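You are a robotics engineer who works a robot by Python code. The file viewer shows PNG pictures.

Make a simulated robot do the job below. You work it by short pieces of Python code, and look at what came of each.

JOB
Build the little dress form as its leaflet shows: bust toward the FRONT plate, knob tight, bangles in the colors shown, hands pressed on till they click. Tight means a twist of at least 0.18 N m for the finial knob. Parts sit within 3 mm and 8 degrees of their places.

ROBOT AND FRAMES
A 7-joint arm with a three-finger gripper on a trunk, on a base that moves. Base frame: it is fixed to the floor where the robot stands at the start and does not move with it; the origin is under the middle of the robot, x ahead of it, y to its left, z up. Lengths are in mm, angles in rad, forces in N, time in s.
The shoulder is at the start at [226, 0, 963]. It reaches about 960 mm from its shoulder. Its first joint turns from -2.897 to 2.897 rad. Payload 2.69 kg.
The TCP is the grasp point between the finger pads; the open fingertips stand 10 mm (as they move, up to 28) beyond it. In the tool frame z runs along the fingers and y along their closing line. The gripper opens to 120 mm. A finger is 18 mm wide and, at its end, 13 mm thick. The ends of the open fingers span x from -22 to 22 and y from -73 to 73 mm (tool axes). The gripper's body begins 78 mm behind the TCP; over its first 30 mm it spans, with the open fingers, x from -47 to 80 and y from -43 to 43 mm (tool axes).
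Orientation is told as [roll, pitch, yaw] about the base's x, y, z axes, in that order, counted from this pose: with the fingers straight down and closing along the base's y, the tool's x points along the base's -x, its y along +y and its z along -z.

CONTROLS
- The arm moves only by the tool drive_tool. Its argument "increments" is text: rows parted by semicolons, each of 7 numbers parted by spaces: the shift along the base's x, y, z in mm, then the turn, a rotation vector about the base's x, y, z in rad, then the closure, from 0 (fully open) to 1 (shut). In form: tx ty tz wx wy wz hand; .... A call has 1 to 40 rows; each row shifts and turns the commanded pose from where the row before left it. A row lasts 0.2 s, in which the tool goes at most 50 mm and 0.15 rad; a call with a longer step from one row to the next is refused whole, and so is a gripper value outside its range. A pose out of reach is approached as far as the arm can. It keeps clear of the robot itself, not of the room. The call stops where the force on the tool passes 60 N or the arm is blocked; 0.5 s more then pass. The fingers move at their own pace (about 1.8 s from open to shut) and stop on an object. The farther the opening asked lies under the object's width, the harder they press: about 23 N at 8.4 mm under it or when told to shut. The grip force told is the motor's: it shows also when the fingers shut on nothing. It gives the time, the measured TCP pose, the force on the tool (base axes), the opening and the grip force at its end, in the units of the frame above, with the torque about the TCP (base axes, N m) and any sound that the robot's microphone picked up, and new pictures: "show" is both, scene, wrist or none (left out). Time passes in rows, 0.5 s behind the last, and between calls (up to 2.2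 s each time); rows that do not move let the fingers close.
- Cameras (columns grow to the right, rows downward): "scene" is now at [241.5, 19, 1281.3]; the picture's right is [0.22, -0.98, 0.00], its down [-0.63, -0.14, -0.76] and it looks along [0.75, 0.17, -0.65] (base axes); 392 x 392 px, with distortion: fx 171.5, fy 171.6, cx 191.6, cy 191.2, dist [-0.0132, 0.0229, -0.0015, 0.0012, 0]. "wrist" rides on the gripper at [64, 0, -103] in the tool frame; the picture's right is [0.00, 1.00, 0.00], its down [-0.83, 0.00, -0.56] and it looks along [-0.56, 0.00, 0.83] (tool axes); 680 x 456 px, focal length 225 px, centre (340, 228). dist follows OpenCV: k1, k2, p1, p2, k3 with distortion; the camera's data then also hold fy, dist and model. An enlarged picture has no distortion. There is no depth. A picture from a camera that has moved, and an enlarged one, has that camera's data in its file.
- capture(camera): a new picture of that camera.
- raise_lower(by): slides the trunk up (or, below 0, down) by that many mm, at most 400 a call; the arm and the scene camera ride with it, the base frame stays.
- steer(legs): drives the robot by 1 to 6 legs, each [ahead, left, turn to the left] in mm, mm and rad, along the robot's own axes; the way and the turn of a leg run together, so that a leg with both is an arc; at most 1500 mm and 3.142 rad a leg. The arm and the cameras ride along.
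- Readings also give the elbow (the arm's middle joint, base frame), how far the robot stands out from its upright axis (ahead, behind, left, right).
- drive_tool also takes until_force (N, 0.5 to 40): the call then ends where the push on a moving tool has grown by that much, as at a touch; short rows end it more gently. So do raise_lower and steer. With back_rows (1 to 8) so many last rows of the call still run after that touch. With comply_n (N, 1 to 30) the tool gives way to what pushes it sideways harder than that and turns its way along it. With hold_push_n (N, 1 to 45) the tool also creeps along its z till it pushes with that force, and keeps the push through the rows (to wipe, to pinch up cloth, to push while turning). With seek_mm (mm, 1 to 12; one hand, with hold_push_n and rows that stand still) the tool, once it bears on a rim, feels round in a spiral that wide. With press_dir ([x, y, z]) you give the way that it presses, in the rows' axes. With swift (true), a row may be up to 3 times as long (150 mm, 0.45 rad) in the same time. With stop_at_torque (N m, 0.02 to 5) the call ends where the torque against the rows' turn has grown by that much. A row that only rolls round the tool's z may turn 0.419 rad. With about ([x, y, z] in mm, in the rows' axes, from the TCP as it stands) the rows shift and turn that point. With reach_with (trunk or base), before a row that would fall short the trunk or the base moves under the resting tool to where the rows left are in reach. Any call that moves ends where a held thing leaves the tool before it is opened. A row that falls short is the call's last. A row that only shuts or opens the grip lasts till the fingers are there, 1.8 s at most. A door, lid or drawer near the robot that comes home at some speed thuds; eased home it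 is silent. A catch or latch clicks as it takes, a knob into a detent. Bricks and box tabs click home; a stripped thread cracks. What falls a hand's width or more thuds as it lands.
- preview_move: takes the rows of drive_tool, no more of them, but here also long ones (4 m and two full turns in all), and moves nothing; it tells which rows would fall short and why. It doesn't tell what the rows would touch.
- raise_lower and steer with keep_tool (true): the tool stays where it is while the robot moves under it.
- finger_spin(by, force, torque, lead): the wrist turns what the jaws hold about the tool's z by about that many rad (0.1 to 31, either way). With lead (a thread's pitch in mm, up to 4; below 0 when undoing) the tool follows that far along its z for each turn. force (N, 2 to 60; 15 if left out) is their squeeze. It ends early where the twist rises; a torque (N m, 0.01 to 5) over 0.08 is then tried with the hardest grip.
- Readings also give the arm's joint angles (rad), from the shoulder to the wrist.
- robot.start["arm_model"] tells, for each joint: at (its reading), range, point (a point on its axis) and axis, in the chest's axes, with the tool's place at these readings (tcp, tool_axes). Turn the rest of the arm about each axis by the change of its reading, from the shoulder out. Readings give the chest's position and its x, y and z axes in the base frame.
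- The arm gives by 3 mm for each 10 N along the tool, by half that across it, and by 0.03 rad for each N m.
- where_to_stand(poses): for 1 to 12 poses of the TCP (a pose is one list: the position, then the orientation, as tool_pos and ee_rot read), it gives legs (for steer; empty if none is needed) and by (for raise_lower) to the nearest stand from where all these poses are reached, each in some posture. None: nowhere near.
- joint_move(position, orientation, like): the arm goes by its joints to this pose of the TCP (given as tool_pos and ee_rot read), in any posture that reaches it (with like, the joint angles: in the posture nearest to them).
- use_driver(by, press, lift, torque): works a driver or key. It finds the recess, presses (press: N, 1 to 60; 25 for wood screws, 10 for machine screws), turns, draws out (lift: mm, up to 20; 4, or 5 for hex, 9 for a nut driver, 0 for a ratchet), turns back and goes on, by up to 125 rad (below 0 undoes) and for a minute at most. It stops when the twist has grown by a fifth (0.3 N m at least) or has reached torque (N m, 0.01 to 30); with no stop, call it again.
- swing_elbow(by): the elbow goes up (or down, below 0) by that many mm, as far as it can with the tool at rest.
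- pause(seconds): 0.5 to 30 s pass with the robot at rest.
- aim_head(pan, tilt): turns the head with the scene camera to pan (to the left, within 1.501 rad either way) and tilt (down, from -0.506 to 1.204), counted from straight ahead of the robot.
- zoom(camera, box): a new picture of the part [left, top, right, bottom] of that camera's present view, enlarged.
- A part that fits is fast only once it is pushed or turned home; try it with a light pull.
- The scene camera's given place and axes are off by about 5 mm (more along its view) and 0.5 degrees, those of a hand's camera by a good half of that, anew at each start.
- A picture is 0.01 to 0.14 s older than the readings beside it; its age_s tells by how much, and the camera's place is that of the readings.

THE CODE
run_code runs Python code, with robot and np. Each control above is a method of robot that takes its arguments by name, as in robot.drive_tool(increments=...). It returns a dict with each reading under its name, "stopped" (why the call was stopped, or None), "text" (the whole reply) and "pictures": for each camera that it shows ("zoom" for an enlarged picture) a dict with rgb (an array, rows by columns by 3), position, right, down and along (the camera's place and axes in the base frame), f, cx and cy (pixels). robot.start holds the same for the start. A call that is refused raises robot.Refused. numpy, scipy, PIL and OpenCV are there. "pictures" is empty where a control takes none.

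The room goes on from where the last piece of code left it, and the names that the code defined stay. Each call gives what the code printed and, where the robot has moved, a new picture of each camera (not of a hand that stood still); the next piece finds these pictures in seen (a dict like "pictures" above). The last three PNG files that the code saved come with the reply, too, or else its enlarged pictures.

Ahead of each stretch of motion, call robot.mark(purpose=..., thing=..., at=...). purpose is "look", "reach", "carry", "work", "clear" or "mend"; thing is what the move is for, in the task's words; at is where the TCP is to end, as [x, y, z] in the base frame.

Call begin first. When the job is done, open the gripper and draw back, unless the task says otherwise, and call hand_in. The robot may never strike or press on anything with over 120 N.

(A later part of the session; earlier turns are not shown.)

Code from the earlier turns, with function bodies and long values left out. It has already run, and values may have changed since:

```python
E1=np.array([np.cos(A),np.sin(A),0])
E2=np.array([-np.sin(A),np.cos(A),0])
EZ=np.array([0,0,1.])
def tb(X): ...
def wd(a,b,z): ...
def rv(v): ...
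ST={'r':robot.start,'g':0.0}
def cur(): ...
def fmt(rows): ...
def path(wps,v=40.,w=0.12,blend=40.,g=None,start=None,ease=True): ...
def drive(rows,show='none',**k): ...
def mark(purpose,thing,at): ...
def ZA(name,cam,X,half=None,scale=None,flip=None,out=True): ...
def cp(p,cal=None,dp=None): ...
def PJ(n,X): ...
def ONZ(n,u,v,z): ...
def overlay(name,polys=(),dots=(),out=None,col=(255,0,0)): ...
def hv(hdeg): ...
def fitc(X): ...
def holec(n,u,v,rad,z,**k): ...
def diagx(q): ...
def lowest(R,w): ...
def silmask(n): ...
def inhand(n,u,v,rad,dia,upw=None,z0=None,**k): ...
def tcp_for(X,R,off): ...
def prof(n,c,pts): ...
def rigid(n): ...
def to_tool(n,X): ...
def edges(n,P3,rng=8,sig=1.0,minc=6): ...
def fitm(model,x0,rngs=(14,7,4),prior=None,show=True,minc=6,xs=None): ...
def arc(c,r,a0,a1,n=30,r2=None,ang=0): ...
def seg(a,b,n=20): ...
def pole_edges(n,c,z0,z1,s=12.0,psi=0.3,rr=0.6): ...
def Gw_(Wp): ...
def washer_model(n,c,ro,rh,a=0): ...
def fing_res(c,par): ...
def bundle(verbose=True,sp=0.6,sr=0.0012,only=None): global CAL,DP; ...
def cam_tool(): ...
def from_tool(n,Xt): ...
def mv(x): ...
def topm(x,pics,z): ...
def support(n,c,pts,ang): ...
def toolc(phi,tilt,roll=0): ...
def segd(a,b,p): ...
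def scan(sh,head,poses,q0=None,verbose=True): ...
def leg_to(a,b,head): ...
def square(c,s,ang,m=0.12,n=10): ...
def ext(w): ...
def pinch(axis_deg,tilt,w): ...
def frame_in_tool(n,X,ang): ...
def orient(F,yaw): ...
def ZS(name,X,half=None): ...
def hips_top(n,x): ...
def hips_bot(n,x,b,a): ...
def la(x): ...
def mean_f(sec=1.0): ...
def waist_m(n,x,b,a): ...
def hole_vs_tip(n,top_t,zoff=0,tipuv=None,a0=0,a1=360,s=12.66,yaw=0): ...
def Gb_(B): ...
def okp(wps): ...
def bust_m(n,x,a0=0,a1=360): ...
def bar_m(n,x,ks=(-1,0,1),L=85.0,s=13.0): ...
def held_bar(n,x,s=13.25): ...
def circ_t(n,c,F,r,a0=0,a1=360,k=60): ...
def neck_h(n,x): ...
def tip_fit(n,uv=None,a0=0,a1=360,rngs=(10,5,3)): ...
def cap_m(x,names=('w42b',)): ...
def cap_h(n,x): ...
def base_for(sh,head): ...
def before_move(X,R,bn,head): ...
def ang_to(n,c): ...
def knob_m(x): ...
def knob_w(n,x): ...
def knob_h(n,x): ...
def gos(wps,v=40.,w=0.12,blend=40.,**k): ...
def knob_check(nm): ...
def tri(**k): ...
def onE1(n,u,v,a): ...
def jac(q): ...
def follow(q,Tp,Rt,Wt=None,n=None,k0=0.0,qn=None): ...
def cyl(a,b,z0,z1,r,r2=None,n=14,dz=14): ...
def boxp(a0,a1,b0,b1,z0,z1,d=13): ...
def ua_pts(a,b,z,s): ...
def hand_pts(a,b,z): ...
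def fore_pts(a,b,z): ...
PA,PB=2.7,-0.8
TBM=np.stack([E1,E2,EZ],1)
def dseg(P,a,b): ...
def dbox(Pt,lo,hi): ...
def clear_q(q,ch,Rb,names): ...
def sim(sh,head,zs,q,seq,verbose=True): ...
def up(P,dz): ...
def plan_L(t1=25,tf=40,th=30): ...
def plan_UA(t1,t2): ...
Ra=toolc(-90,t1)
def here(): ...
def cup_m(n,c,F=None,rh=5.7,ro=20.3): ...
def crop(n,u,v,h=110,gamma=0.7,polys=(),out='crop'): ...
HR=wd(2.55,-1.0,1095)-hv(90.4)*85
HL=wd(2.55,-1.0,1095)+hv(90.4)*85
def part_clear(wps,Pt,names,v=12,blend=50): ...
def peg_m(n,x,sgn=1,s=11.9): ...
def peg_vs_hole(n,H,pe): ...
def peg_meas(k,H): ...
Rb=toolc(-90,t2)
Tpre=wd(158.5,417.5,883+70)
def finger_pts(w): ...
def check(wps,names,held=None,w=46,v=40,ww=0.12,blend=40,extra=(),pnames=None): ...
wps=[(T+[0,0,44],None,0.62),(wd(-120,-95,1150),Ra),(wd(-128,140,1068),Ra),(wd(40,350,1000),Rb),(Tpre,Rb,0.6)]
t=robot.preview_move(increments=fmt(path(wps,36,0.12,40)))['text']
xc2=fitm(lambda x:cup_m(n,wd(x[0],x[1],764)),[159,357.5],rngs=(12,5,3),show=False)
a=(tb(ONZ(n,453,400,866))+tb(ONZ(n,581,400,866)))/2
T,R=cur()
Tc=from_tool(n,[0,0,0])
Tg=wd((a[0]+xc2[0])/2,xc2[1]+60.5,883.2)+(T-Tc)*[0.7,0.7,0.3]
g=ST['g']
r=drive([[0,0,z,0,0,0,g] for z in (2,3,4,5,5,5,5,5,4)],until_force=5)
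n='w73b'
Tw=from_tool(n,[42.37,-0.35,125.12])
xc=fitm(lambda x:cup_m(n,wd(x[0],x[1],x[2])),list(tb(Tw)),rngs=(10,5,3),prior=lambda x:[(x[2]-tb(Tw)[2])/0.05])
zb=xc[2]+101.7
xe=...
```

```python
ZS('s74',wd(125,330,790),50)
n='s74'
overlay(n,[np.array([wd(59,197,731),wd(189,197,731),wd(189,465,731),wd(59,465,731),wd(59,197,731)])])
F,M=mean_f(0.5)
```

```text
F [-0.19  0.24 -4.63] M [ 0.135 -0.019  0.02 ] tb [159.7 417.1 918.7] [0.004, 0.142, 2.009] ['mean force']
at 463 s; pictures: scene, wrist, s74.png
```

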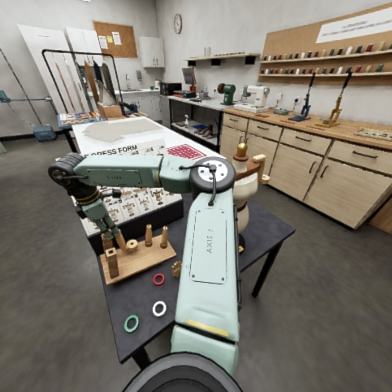

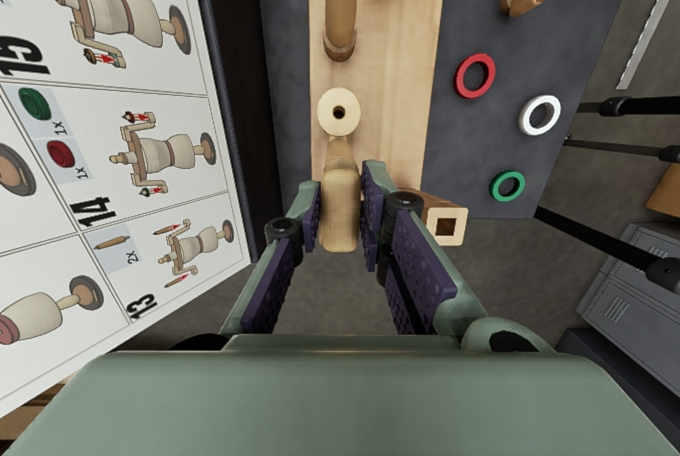

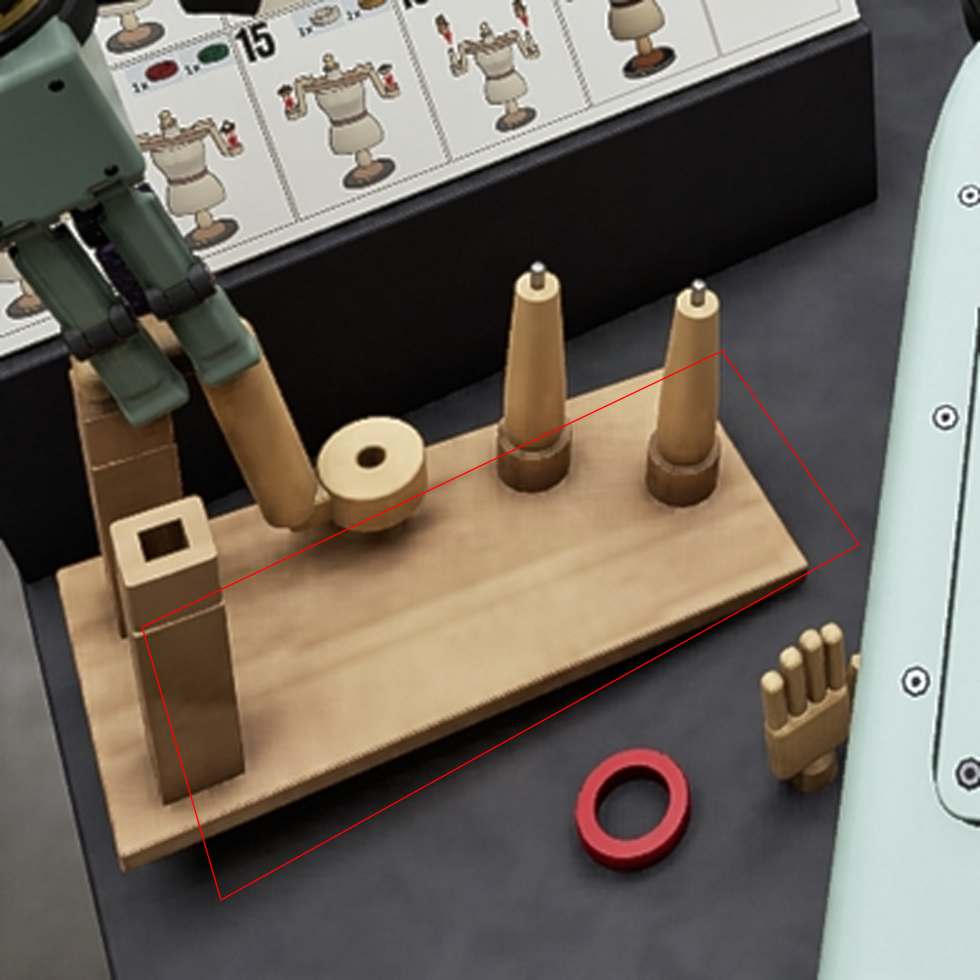

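```python
mark('mend','rack lifted with the upper arm',wd(157.5,417.5,882))
rows=[[0,0,-z,0,0,0,g] for z in (2,3,4,4,4,4,4,3,3,2,2,1.5,1,1)]
r=drive(rows,until_force=6.5)
F,M=mean_f(0.5)
ZS('s75',wd(125,330,790),50); n='s75'
overlay(n,[np.array([wd(59,197,731),wd(189,197,731),wd(189,465,731),wd(59,465,731),wd(59,197,731)])])
n='w75'; ZA(n,'wrist',cur()[0]+wd(159,395,850)-wd(157.5,417,882),140,flip=False)
```

```text
t 466.3 tb [160.  418.8 882.2] rot [0.007, 0.149, 2.01] F [-0.3, 0.1, -2.0] M [-0.14, -0.1, 0.03] open 25.0 gf 22.5 stop None
   q [0.408, 1.857, -1.614, 1.754, -1.384, 1.599, 2.473] elbow [ -92.  194. 1141.] trunk [-615.0, -2.0] {"joints allow a turn about the tool's z of": [0.524, -5.411]}
F [ 0.2   1.46 -1.42] M [-0.146 -0.053 -0.04 ] tb [160.  418.8 882.2] [0.007, 0.149, 2.01] ['mean force']
at 467 s; pictures: scene, wrist, s75.png, w75.png
```

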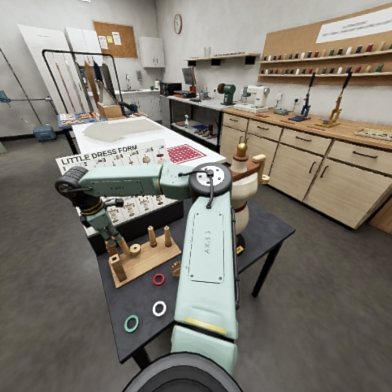

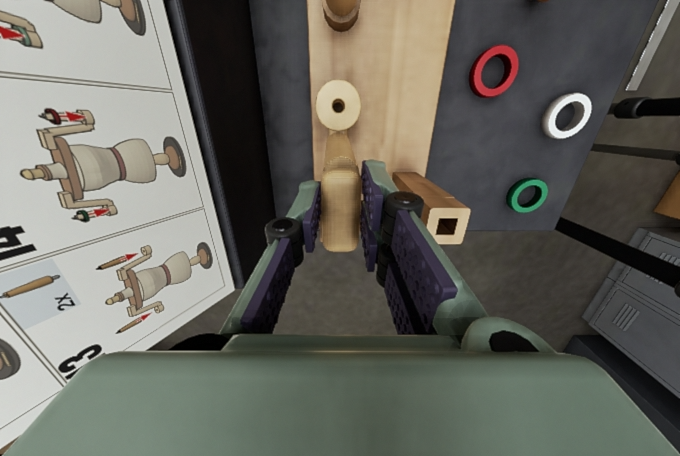

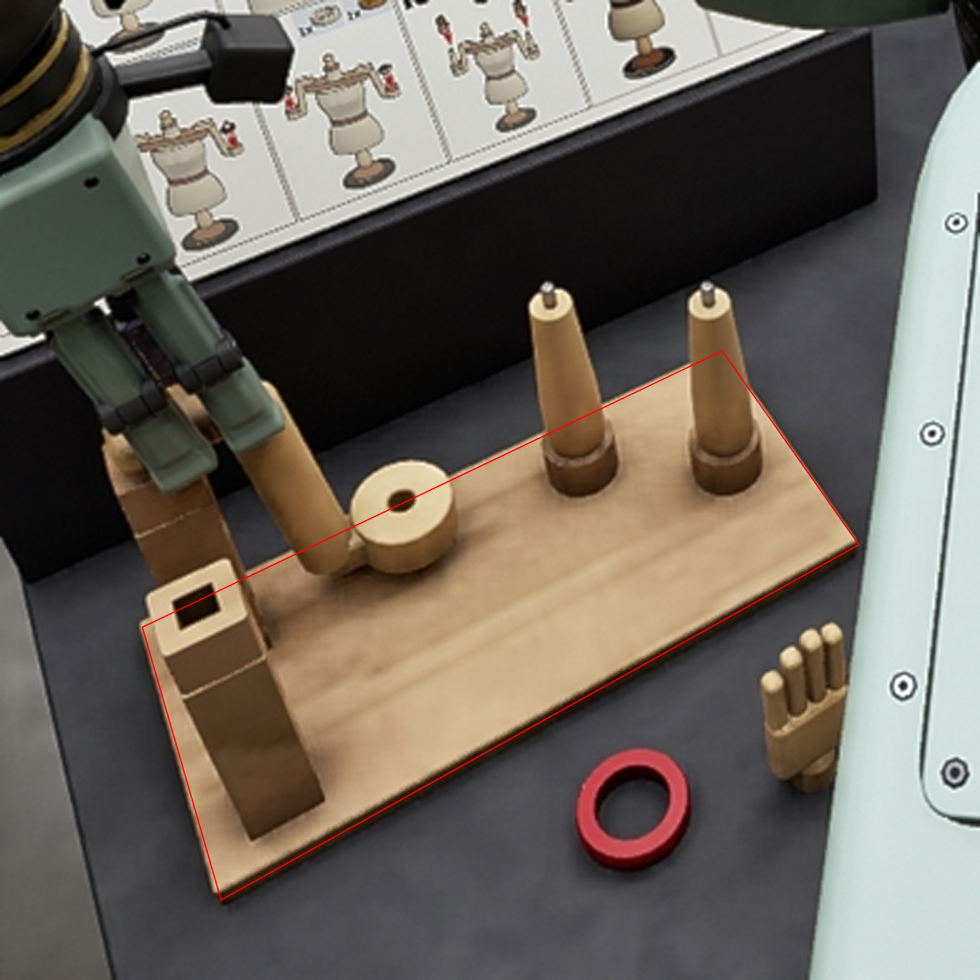

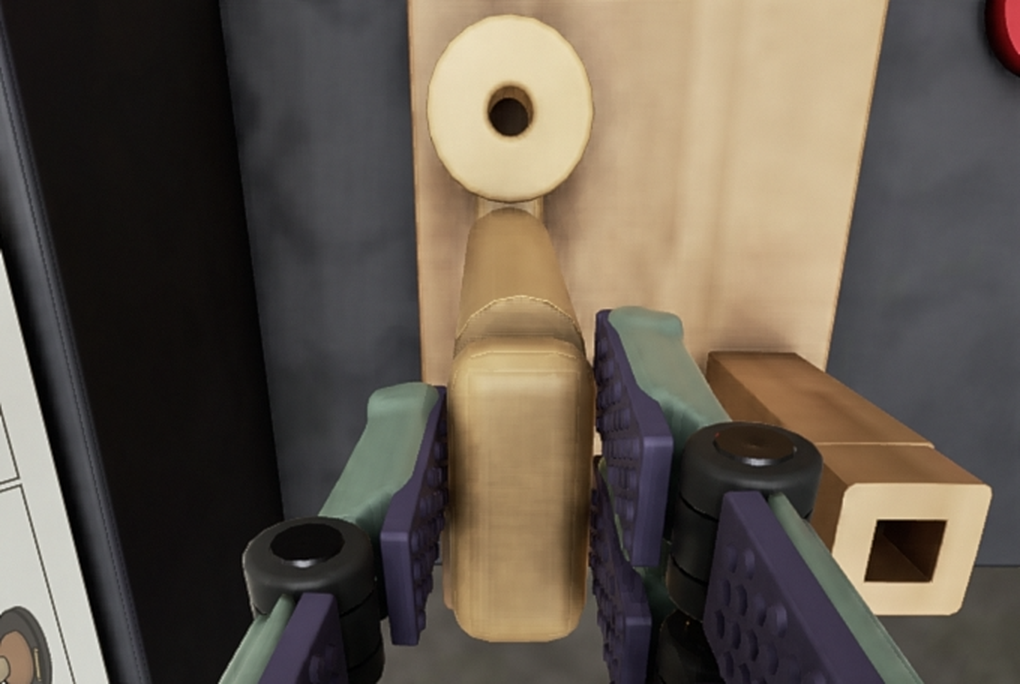

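```python
r=drive([[0,0,-0.8,0,0,0,g],[0,0,0,0,0,0,0.7]])
n='w76'; ZA(n,'wrist',cur()[0]+wd(159,395,850)-wd(157.5,417,882),140,flip=False,out=False)
xc=fitm(lambda x:cup_m(n,wd(x[0],x[1],764.3)),[160,357.5],rngs=(16,6,3),show=False); print(to_tool(n,wd(*xc,764.3)),tb(from_tool(n,[0,0,0])))
xe=fitm(lambda x:[(n,seg(wd(x[0]+s*x[2]+x[1]*(-18),xc[1]+45,866),wd(x[0]+s*x[2]+x[1]*18,xc[1]+81,866),20)) for s in (1,-1)],[xc[0],0,11.9],rngs=(10,5,3),minc=3,show=False,xs=[1,.02,1]); print(xe)
c1=tb(ONZ(n,911,549,851))
xp=fitm(lambda x:[(n,P) for P in square(wd(x[0],x[1],851),13.2,x[2])+square(wd(x[0],x[1],851),28,x[2])],[c1[0],c1[1],0],rngs=(20,8,3),show=False)
overlay(n,[P for _,P in cup_m(n,wd(*xc,764.3))]+[seg(wd(xe[0]+s*xe[2]+xe[1]*(-18),xc[1]+45,866),wd(xe[0]+s*xe[2]+xe[1]*18,xc[1]+81,866),20) for s in (1,-1)]+square(wd(xp[0],xp[1],851),28,xp[2]))
print('tool axes',(TBM.T@cur()[1]).round(3))
```

```text
t 467.4 tb [160.7 417.1 880.4] rot [0.001, 0.143, 2.008] F [-1.0, -0.4, -0.1] M [-0.02, 0.0, 0.01] open 35.6 gf 0.1 stop None
   q [0.414, 1.854, -1.614, 1.759, -1.389, 1.59, 2.473] elbow [ -90.  191. 1137.] trunk [-615.0, -2.0] {"joints allow a turn about the tool's z of": [0.524, -5.411]}
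fit [163.55 357.96] sd [0.04 0.04] med res 0.32 n 146
[ 41.851  -1.33  123.344] [162.001 416.867 880.468]
fit [162.73  -0.    12.45] sd [0.04 0.   0.04] med res 0.21 n 35
[162.733  -0.003  12.452]
fit [ 87.6  437.59  -0.16] sd [0.06 0.04 0.51] med res 0.3 n 55
tool axes [[ 0.001 -1.    -0.001]
 [-0.99  -0.001 -0.143]
 [ 0.143  0.001 -0.99 ]]
at 467 s; pictures: scene, wrist, w76.png
```

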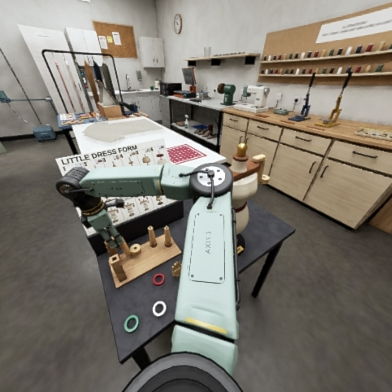

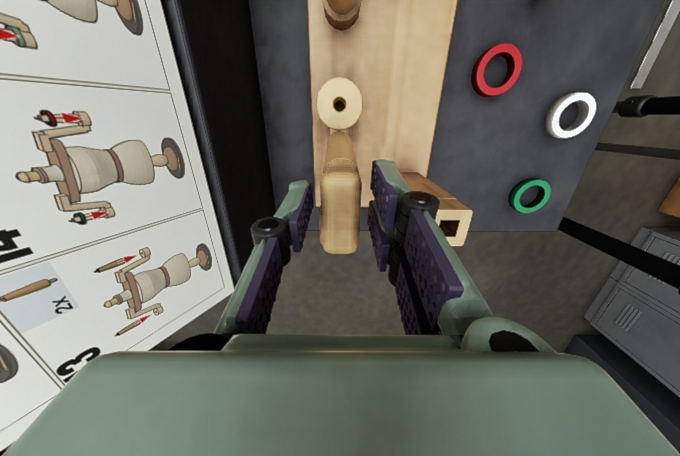

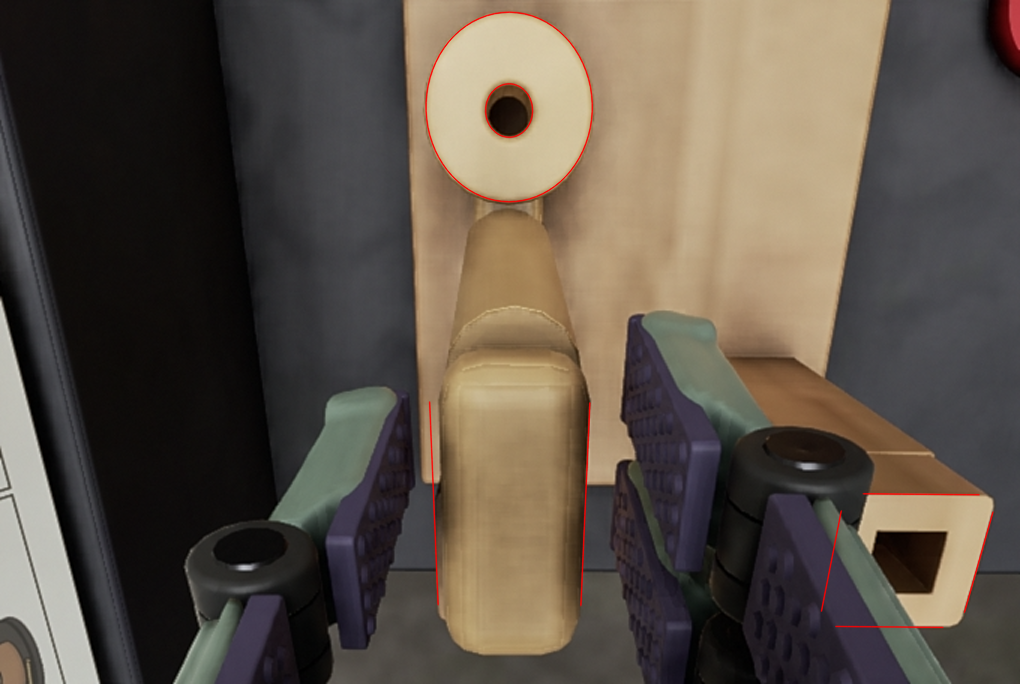

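```python
T,R=cur(); dd=R@np.array([0,-0.35,0])+[0,0,3.8]
r=drive([list(dd)+[0,0,0,0.72],[0,0,0,0,0,0,0.9]]); g=ST['g']
F,M=mean_f(0.5)
T,R=cur(); piv=wd(tb(T)[0],438,840); Q=rv(-E1*0.022); dT=piv+Q@(T-piv)-T
mark('carry','upper arm, left (step 12)',wd(PA,PB+104,1127))
rows=[list(dT*0.5+[0,0,0.5])+list(-E1*0.011)+[g]]*2+[[0,0,z,0,0,0,g] for z in (1.5,2,2.5,3)]
r=drive(rows,until_force=2.8)
F,M=mean_f(0.5)
ZS('s77',wd(160,420,850),33)
```

```text
t 468.3 tb [159.4 417.4 883.6] rot [0.001, 0.141, 2.008] F [-0.5, 0.0, -0.2] M [0.01, 0.01, 0.01] open 23.8 gf 22.6 stop None
   q [0.414, 1.857, -1.609, 1.758, -1.384, 1.593, 2.471] elbow [ -89.  191. 1139.] trunk [-615.0, -2.0] {"joints allow a turn about the tool's z of": [0.524, -5.411]}
F [0.32 0.02 0.25] M [-0.005  0.013 -0.02 ] tb [159.4 417.4 883.5] [0.001, 0.141, 2.007] ['mean force']
t 470.4 tb [159.4 417.8 894.3] rot [0.003, 0.161, 2.01] F [0.5, -0.4, -0.4] M [0.0, 0.01, 0.01] open 23.8 gf 22.9 stop None
   q [0.403, 1.878, -1.602, 1.749, -1.37, 1.616, 2.475] elbow [ -90.  194. 1146.] trunk [-615.0, -2.0] {"joints allow a turn about the tool's z of": [0.524, -5.411]}
F [ 0.36 -0.33 -0.98] M [-0.008 -0.018 -0.01 ] tb [159.5 417.7 894.2] [0.003, 0.161, 2.01] ['mean force']
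at 471 s; pictures: scene, wrist, s77.png
```

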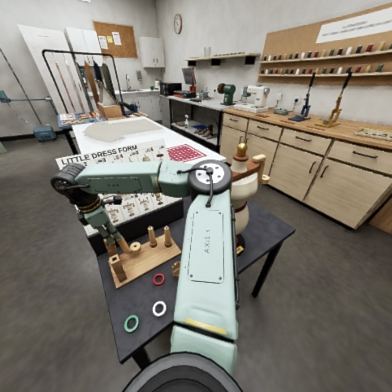

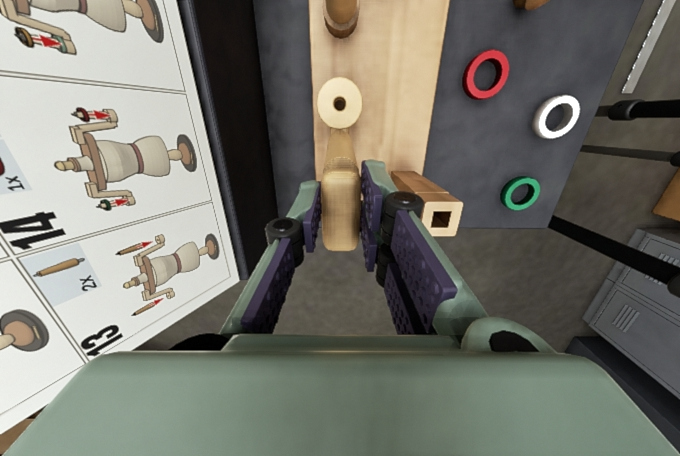

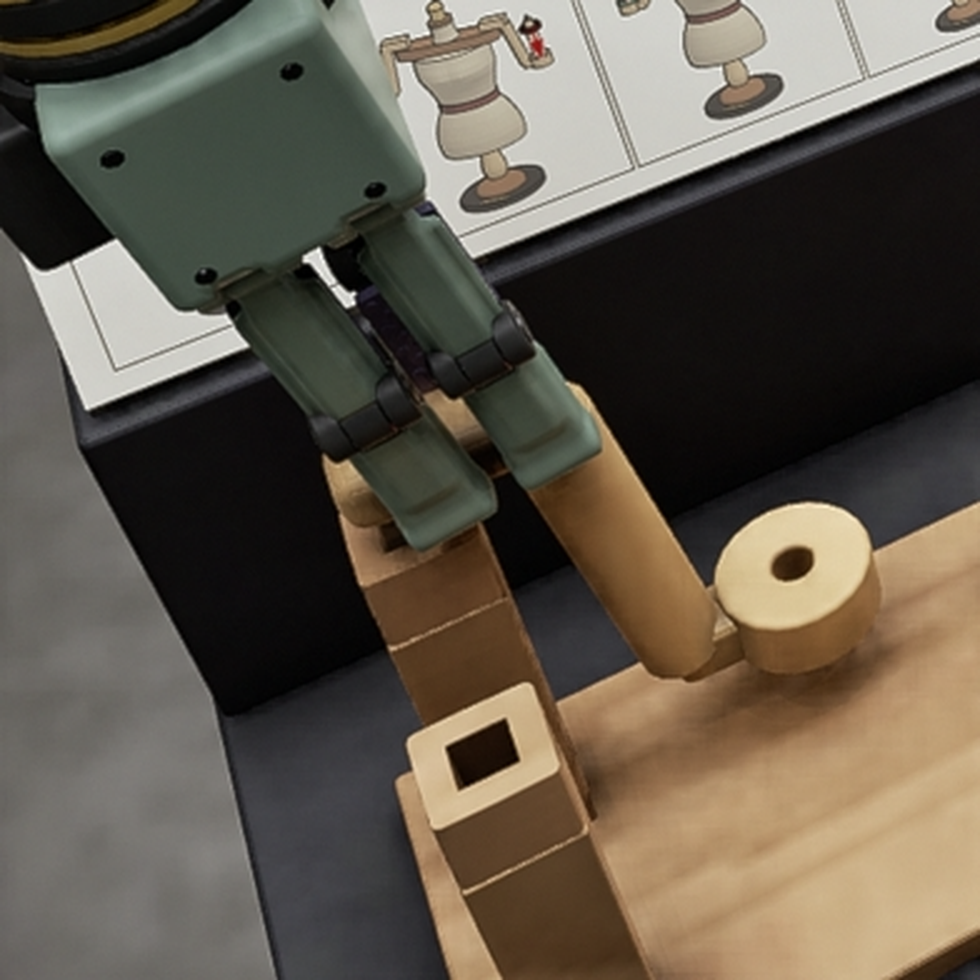

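```python
n='w77'; ZA(n,'wrist',cur()[0]+wd(150,395,850)-wd(157.5,417,882),150,flip=False,out=False)
c1=tb(ONZ(n,*PJ(n,wd(87.6,437.6,851))[0],851))
xp=fitm(lambda x:[(n,P) for P in square(wd(x[0],x[1],851),13.2,0)+square(wd(x[0],x[1],851),28,0)],[86.5,437.6],rngs=(16,8,3),show=False)
T0=from_tool(n,[0,0,0]); zc=764.3+(T0[2]-883.7)+1.8
xc=fitm(lambda x:cup_m(n,wd(x[0],x[1],zc)),[162.5,356],rngs=(16,6,3))
print('cup',xc,zc,'post2',xp+[75,0],tb(T0))
PE=to_tool(n,wd(xp[0]+75,xp[1],zc+65.0)); CU=to_tool(n,wd(*xc,zc)); print(PE,CU, xp+[75,0]-xc)
UF=np.stack([to_tool(n,wd(*xc,zc)+v)-CU for v in (hv(-90),hv(0),EZ)],1)
r=drive([[0,0,z,0,0,0,g] for z in (3,4,4,5,5,5,4)],until_force=2.8)
assert r['stopped'] is None
Rp=orient(UF,90.4); Th=tcp_for(HL+[0,0,3.5],Rp,PE); print(tb(Th))
Pw=ua_pts(xp[0]+75,xp[1],tb(cur()[0]+cur()[1]@PE)[2]+22,-1)@TBM.T+wd(0,0,0); UAP=(Pw-cur()[0])@cur()[1]
wps=[(wd(125,385,1010),orient(UF,-110)),(wd(60,290,1110),orient(UF,-10)),(Th+E2*40+[0,0,7],Rp),(Th,Rp)]
wps=[(wd(120,385,1015),orient(UF,-90)),(wd(50,290,1115),orient(UF,0)),(Th+E2*40+[0,0,6],Rp),(Th,Rp)]
check(wps,['torso','leaflet','posts','fA','fB','uaR'],held=UAP,w=24,v=36,blend=50,extra=[(Th-[0,0,26],Rp)])
```

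```text
fit [ 84.94 436.63] sd [0.05 0.04] med res 0.27 n 74
fit [160.84 355.76] sd [0.04 0.04] med res 0.31 n 146
cup [160.836 355.76 ] 776.9759699995838 post2 [159.939 436.63 ] [159.981 417.118 894.576]
[-27.586  -0.343  48.851] [ 41.99   -1.191 125.82 ] [-0.897 80.87 ]
t 472.8 tb [161.1 418.1 925.5] rot [0.003, 0.161, 2.01] F [0.4, -0.2, 0.4] M [0.03, 0.0, -0.01] open 23.8 gf 23.4 stop None
   q [0.403, 1.916, -1.56, 1.723, -1.326, 1.656, 2.456] elbow [ -94.  199. 1159.] trunk [-615.0, -2.0] {"joints allow a turn about the tool's z of": [0.524, -5.411]}
[   1.777  103.51  1151.1  ]
  path      err    0 arm   73 upper/torso   hand   37 box/torso     [ 1.18  2.02 -1.2   1.42 -0.98  1.96 -1.53] elbow [-325.  104. 1205.]
  fingers [50, 58, 68, 79, 90, 100, 109, 117, 125, 132, 138, 144, 148, 151, 154, 158, 161, 164, 168, 171, 174, 178, 181, 184, 187, 190, 192, 195, 198, 201, 202, 199, 197, 194, 192, 190, 188, 186, 184, 182, 181, 179, 178, 175, 173, 171, 168, 165, 161, 157, 154, 150, 146, 142, 138, 134, 130, 126, 122, 118, 114, 110, 106, 103, 99, 96, 92, 89, 85, 82, 79, 76, 73, 70, 67, 64, 62, 59, 57, 55, 53, 51, 49, 47, 45, 44, 43, 40, 36, 31, 29, 28, 27]
  held [20, 23, 28, 32, 31, 30, 28, 28, 30, 33, 36, 37, 38, 38, 39, 40, 41, 43, 44, 46, 48, 50, 52, 55, 57, 59, 62, 64, 66, 69, 71, 74, 76, 79, 81, 84, 87, 89, 92, 94, 97, 100, 103, 105, 108, 111, 113, 115, 117, 119, 121, 123, 124, 126, 127, 129, 130, 131, 127, 123, 118, 114, 110, 105, 101, 97, 93, 89, 85, 81, 77, 74, 70, 66, 63, 60, 57, 54, 51, 48, 46, 43, 41, 39, 38, 37, 36, 34, 31, 29, 24, 18, 16]
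  every row is in reach
at 473 s; pictures: scene, wrist, w77.png
```

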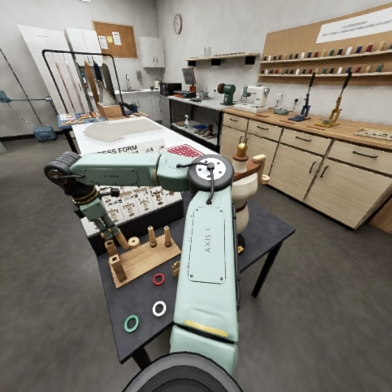

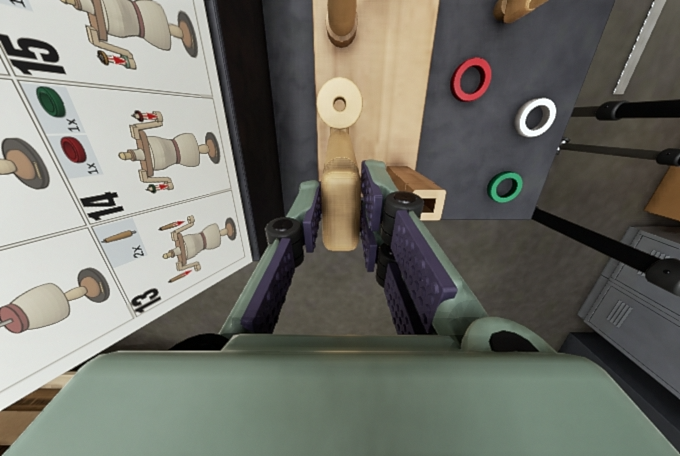

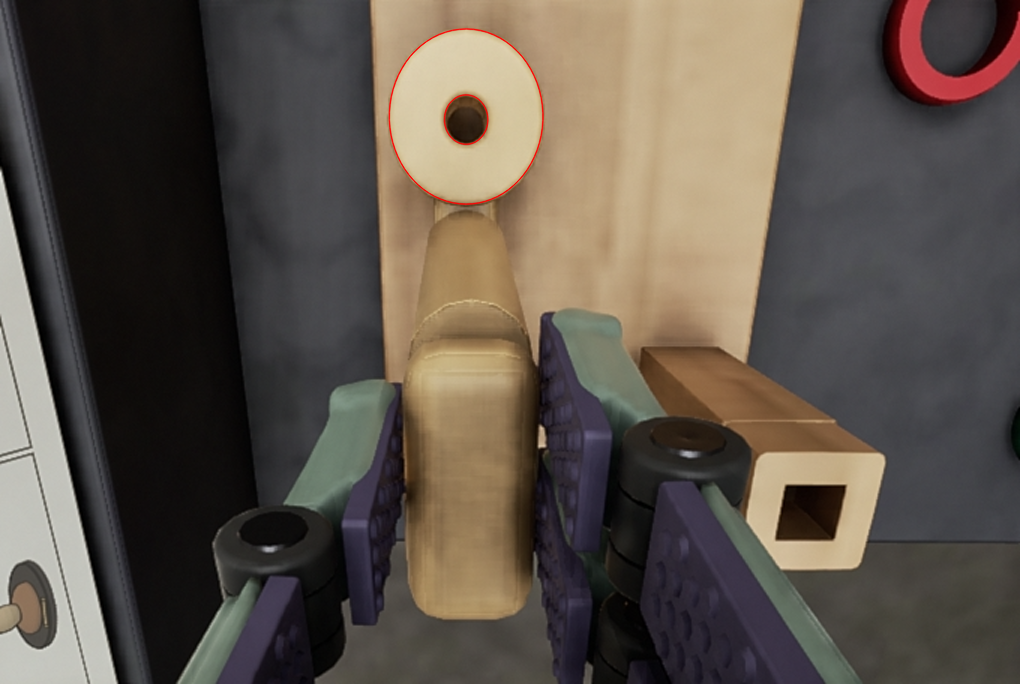

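```python
Rp=orient(UF,90.0); Th=tcp_for(HL+[0,0,3.5],Rp,PE)
wps=[(wd(120,385,1015),orient(UF,-90)),(wd(50,290,1115),orient(UF,0)),(Th+E2*40+[0,0,6],Rp),(Th,Rp)]
r=gos(wps,v=36,w=0.13,blend=50)
d,dw=peg_meas('78',HL)
overlay('w78')
```

```text
t 479.4 tb [   1.8  104.3 1152.3] rot [0.01, 0.158, -1.133] F [0.5, -0.6, 0.0] M [-0.02, -0.02, -0.02] open 23.8 gf 22.8 stop None
   q [1.157, 2.047, -1.178, 1.353, -0.967, 2.007, -1.532] elbow [-319.  111. 1215.] trunk [-615.0, -2.0] {"joints allow a turn about the tool's z of": [0.524, -1.396]}
peg end [   1.8   84.4 1099.9]
fit [ 2.59 82.65] sd [0.1  0.11] med res 0.0 n 19
fit [ 0.85 84.03] sd [0.1  0.09] med res 0.49 n 47
peg-hole [-1.74  1.38] lateral -0.21 along -2.21 lat dir [0.69 0.72 0.  ]
fit [ 2.96 -0.76] sd [0.1  0.08] med res 0.28 n 40
wrist: peg-hole [-0.76 -0.11]
at 479 s; pictures: scene, wrist, s78.png, crop.png, w78.png
```

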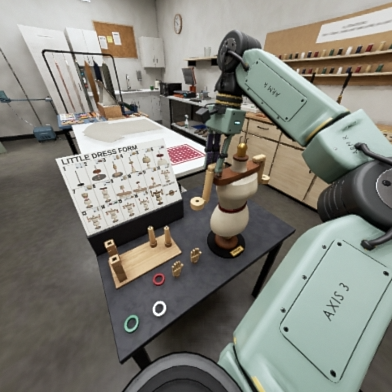

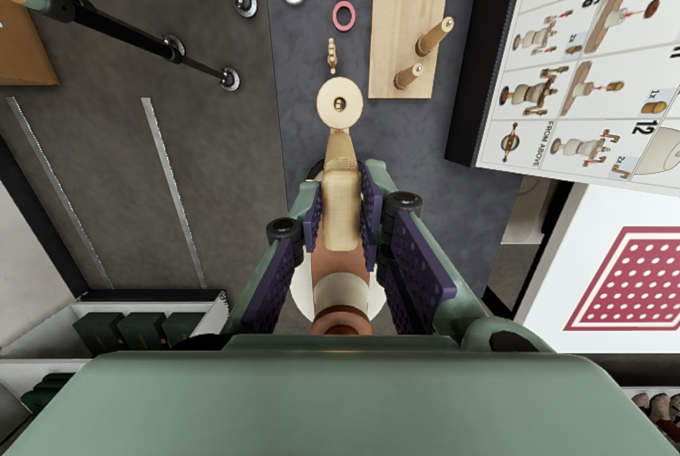

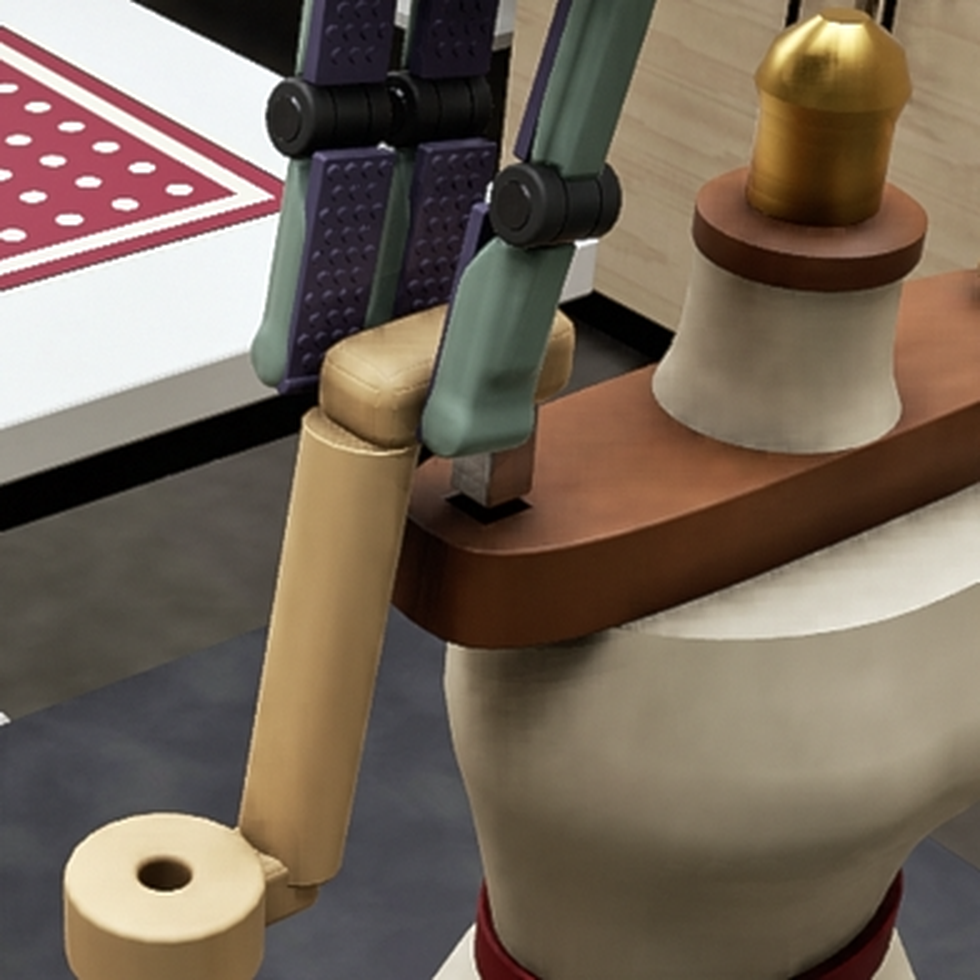

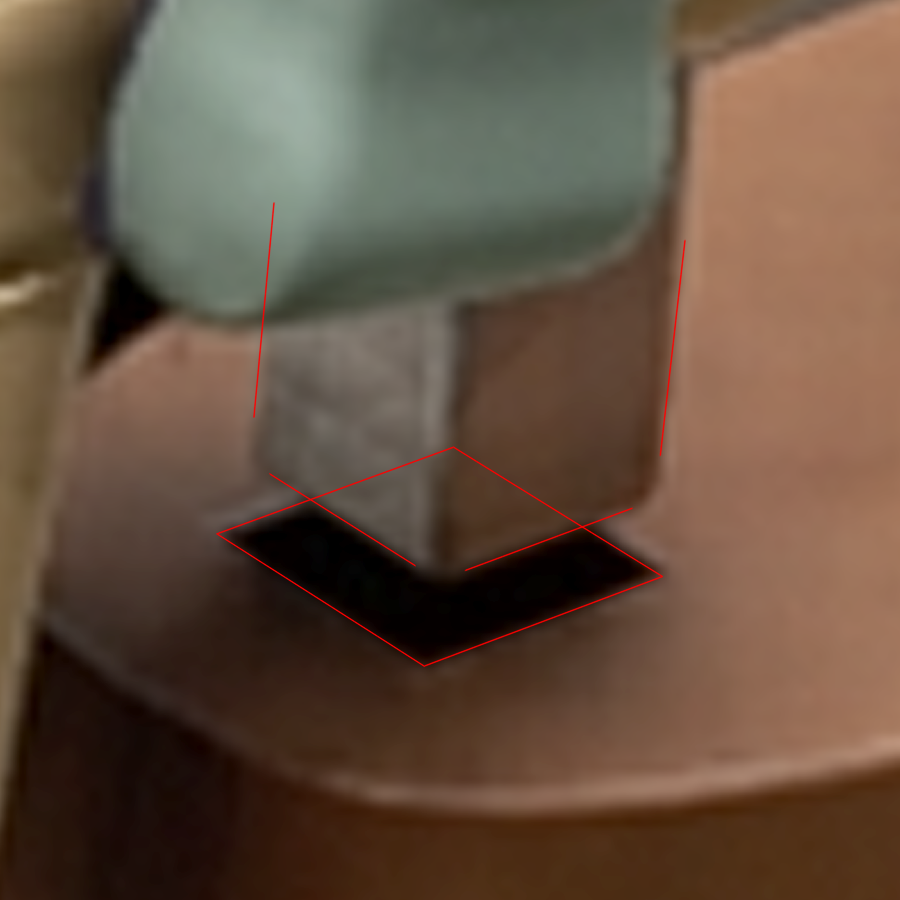

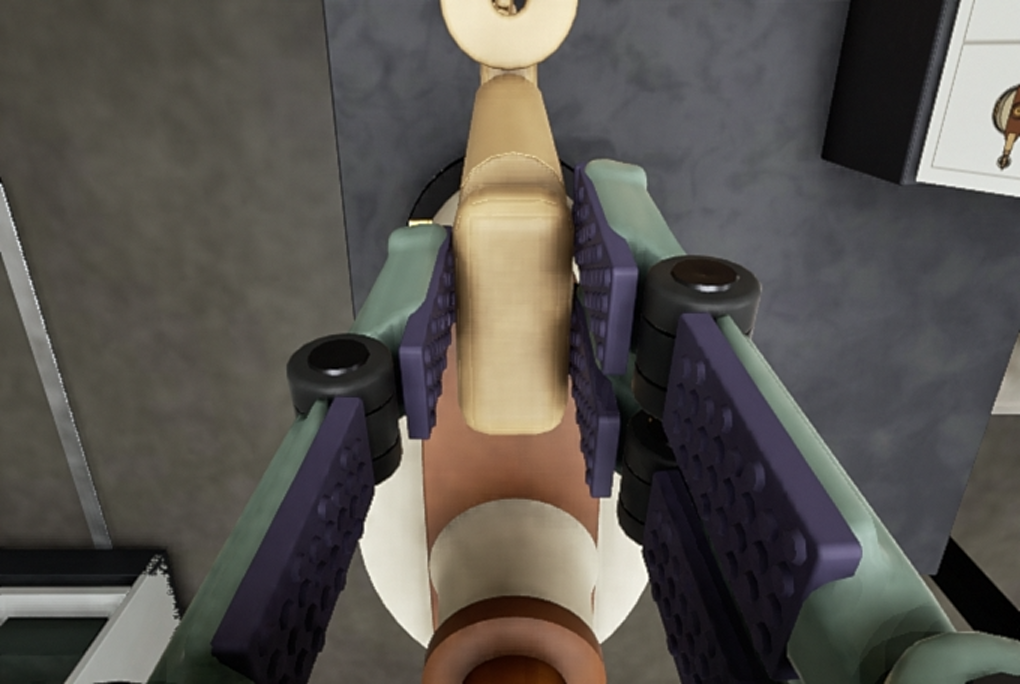

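```python
rows=[list(E1*0.4+[0,0,-1.5])+[0,0,0,g]]+[[0,0,-z,0,0,0,g] for z in (1.5,1.2,1.2,1.5,2,2.5,3,3,3,3,2)]
r=drive(rows,until_force=3.5)
def wrist_peg(k,H):
    n='w%s'%k; ZA(n,'wrist',H+[0,0,10],170,flip=False,out=False); a0=270 if tb(H)[1]<0 else 90
    x2=fitm(lambda x:[(n,arc(wd(x[0],x[1],1095),26.84,a0-55,a0+55,40))],[2.55,-1],rngs=(10,5,3),show=False)
    dw=tb(from_tool(n,PE))[:2]-(x2+tb(H)[:2]-[2.55,-1]); print('peg end',tb(from_tool(n,PE)).round(1),'wrist: peg-hole',dw.round(2)); ZS('s%s'%k,H+[0,0,5],33); return dw
dw=wrist_peg('79',HL)
u,v=PJ('s79',HL+[0,0,5])[0]; cf=crop('s79',u,v,90,0.8)
```

```text
t 482.5 tb [   0.4  104.4 1127.8] rot [0.01, 0.16, -1.133] F [0.2, -0.9, -2.4] M [0.05, 0.07, 0.02] open 23.8 gf 23.2 stop stopped in row 12: the force on the tool changed by as much as was asked; the commanded pose now lies on the row's line, as far along as the tool got
   q [1.178, 2.011, -1.187, 1.414, -0.983, 1.972, -1.518] elbow [-324.  105. 1206.] trunk [-615.0, -2.0] {"joints allow a turn about the tool's z of": [0.698, -1.396], 'stopped in row 12': "the force on the tool changed by as much as was asked; the commanded pose now lies on the row's line, as far along as the tool got"}
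fit [ 4.17 -0.48] sd [0.1  0.06] med res 0.03 n 40
peg end [   2.8   84.2 1076.3] wrist: peg-hole [-0.8  -0.35]
at 483 s; pictures: scene, wrist, s79.png, crop.png
```

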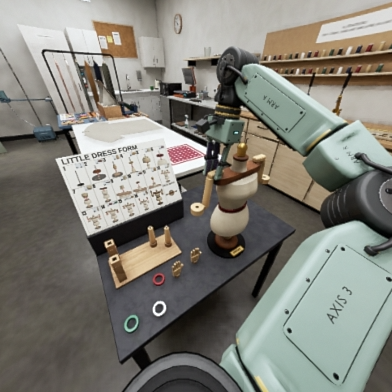

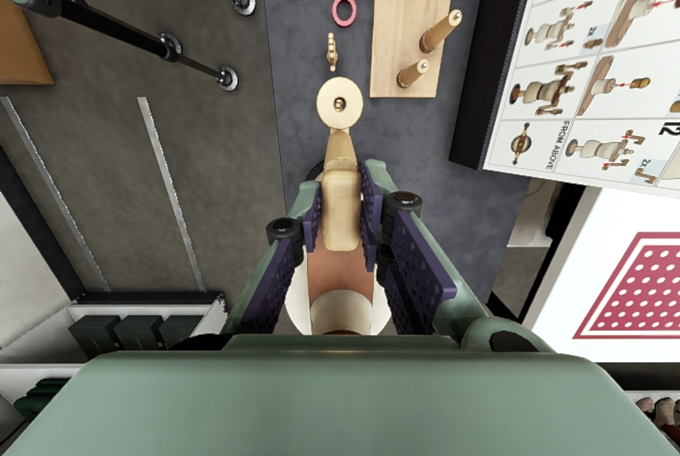

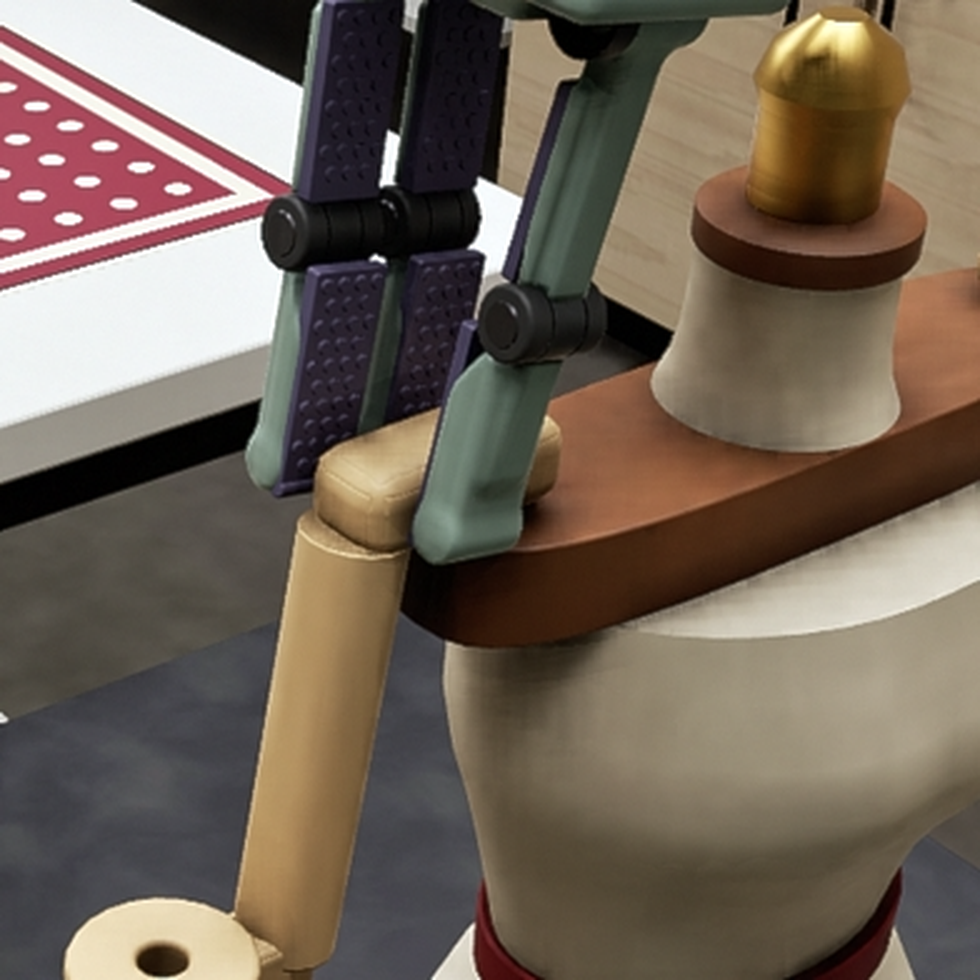

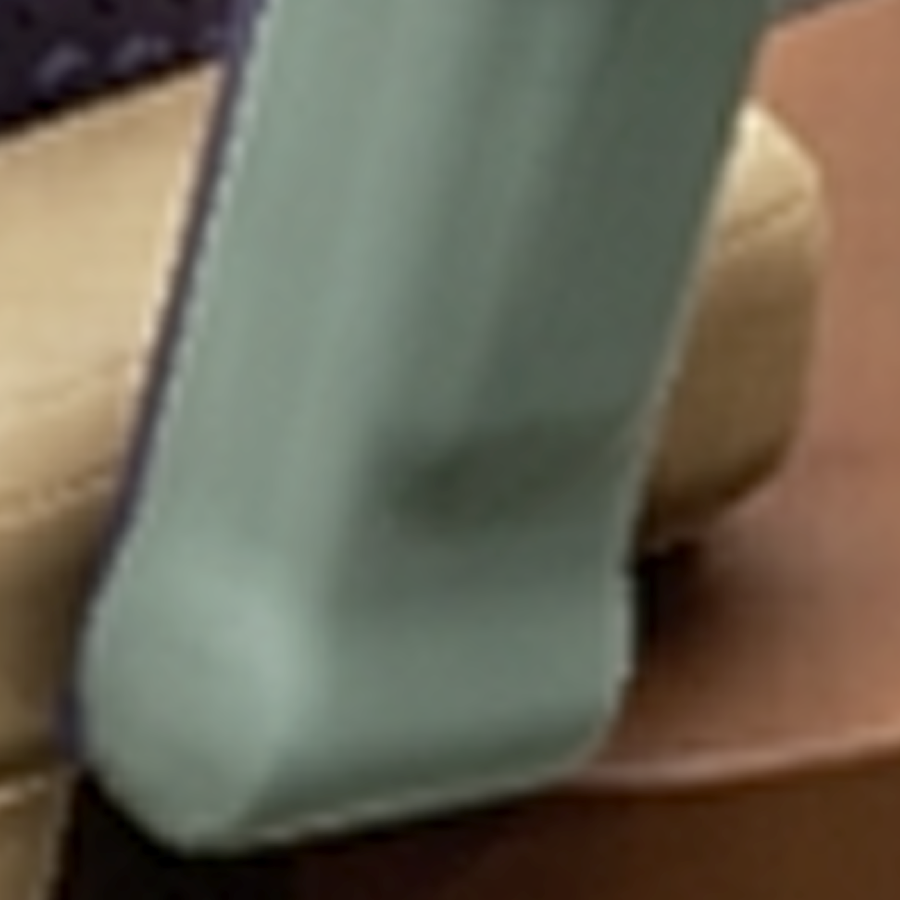

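```python
r=drive([[0,0,0,0,0,0,g]]*4,hold_push_n=4,press_dir=[0,0,-1])
print(tb(cur()[0]+cur()[1]@PE))
n='w9c'; o=cp(n)['position']; c=wd(159.5,281,0); lo=(c-o)*[1,1,0]; lo/=np.linalg.norm(lo); la=np.cross(EZ,lo)
def onplane(n,u,v,c,nrm):
    o=cp(n)['position']; d=ONZ(n,u,v,o[2]-100)-o; return o+d*((c-o)@nrm/(d@nrm))
for nm,(u0,u1,v) in dict(pin_top=(936,955,144),pin=(931,958,170),top=(906,981,191),m1=(893,978,290),m2=(876,974,410),m3=(864,969,510),bot=(866,967,525),holder=(849,977,532)).items():
    a,b=onplane(n,u0,v,c,lo),onplane(n,u1,v,c,lo); print(nm,'dia %.1f z %.1f lat %.1f'%(abs((a-b)@la),(a[2]+b[2])/2,((a+b)/2-c)@la))
ZS('s80',wd(142,255,800),33)
ZA('w80','wrist',wd(145,255,800),57,flip=False)
```

```text
t 483.5 tb [   0.7  103.1 1126.4] rot [0.01, 0.159, -1.132] F [0.3, 0.2, 2.4] M [-0.01, 0.01, 0.04] open 23.8 gf 22.9 stop None
   q [1.18, 2.009, -1.187, 1.421, -0.986, 1.967, -1.517] elbow [-328.  105. 1202.] trunk [-615.0, -2.0] {'mean force': [-0.1, -0.44, 0.88], "joints allow a turn about the tool's z of": [0.698, -1.396]}
[   0.912   83.549 1073.797]
pin_top dia 4.3 z 849.1 lat 1.1
pin dia 6.2 z 843.2 lat 0.8
top dia 17.3 z 838.3 lat 0.7
m1 dia 20.0 z 814.6 lat 0.6
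m2 dia 23.7 z 784.6 lat 0.6
m3 dia 26.0 z 758.4 lat 0.6
bot dia 25.1 z 754.4 lat 0.3
holder dia 31.8 z 752.4 lat 1.1
at 484 s; pictures: scene, wrist, s80.png, w80.png
```

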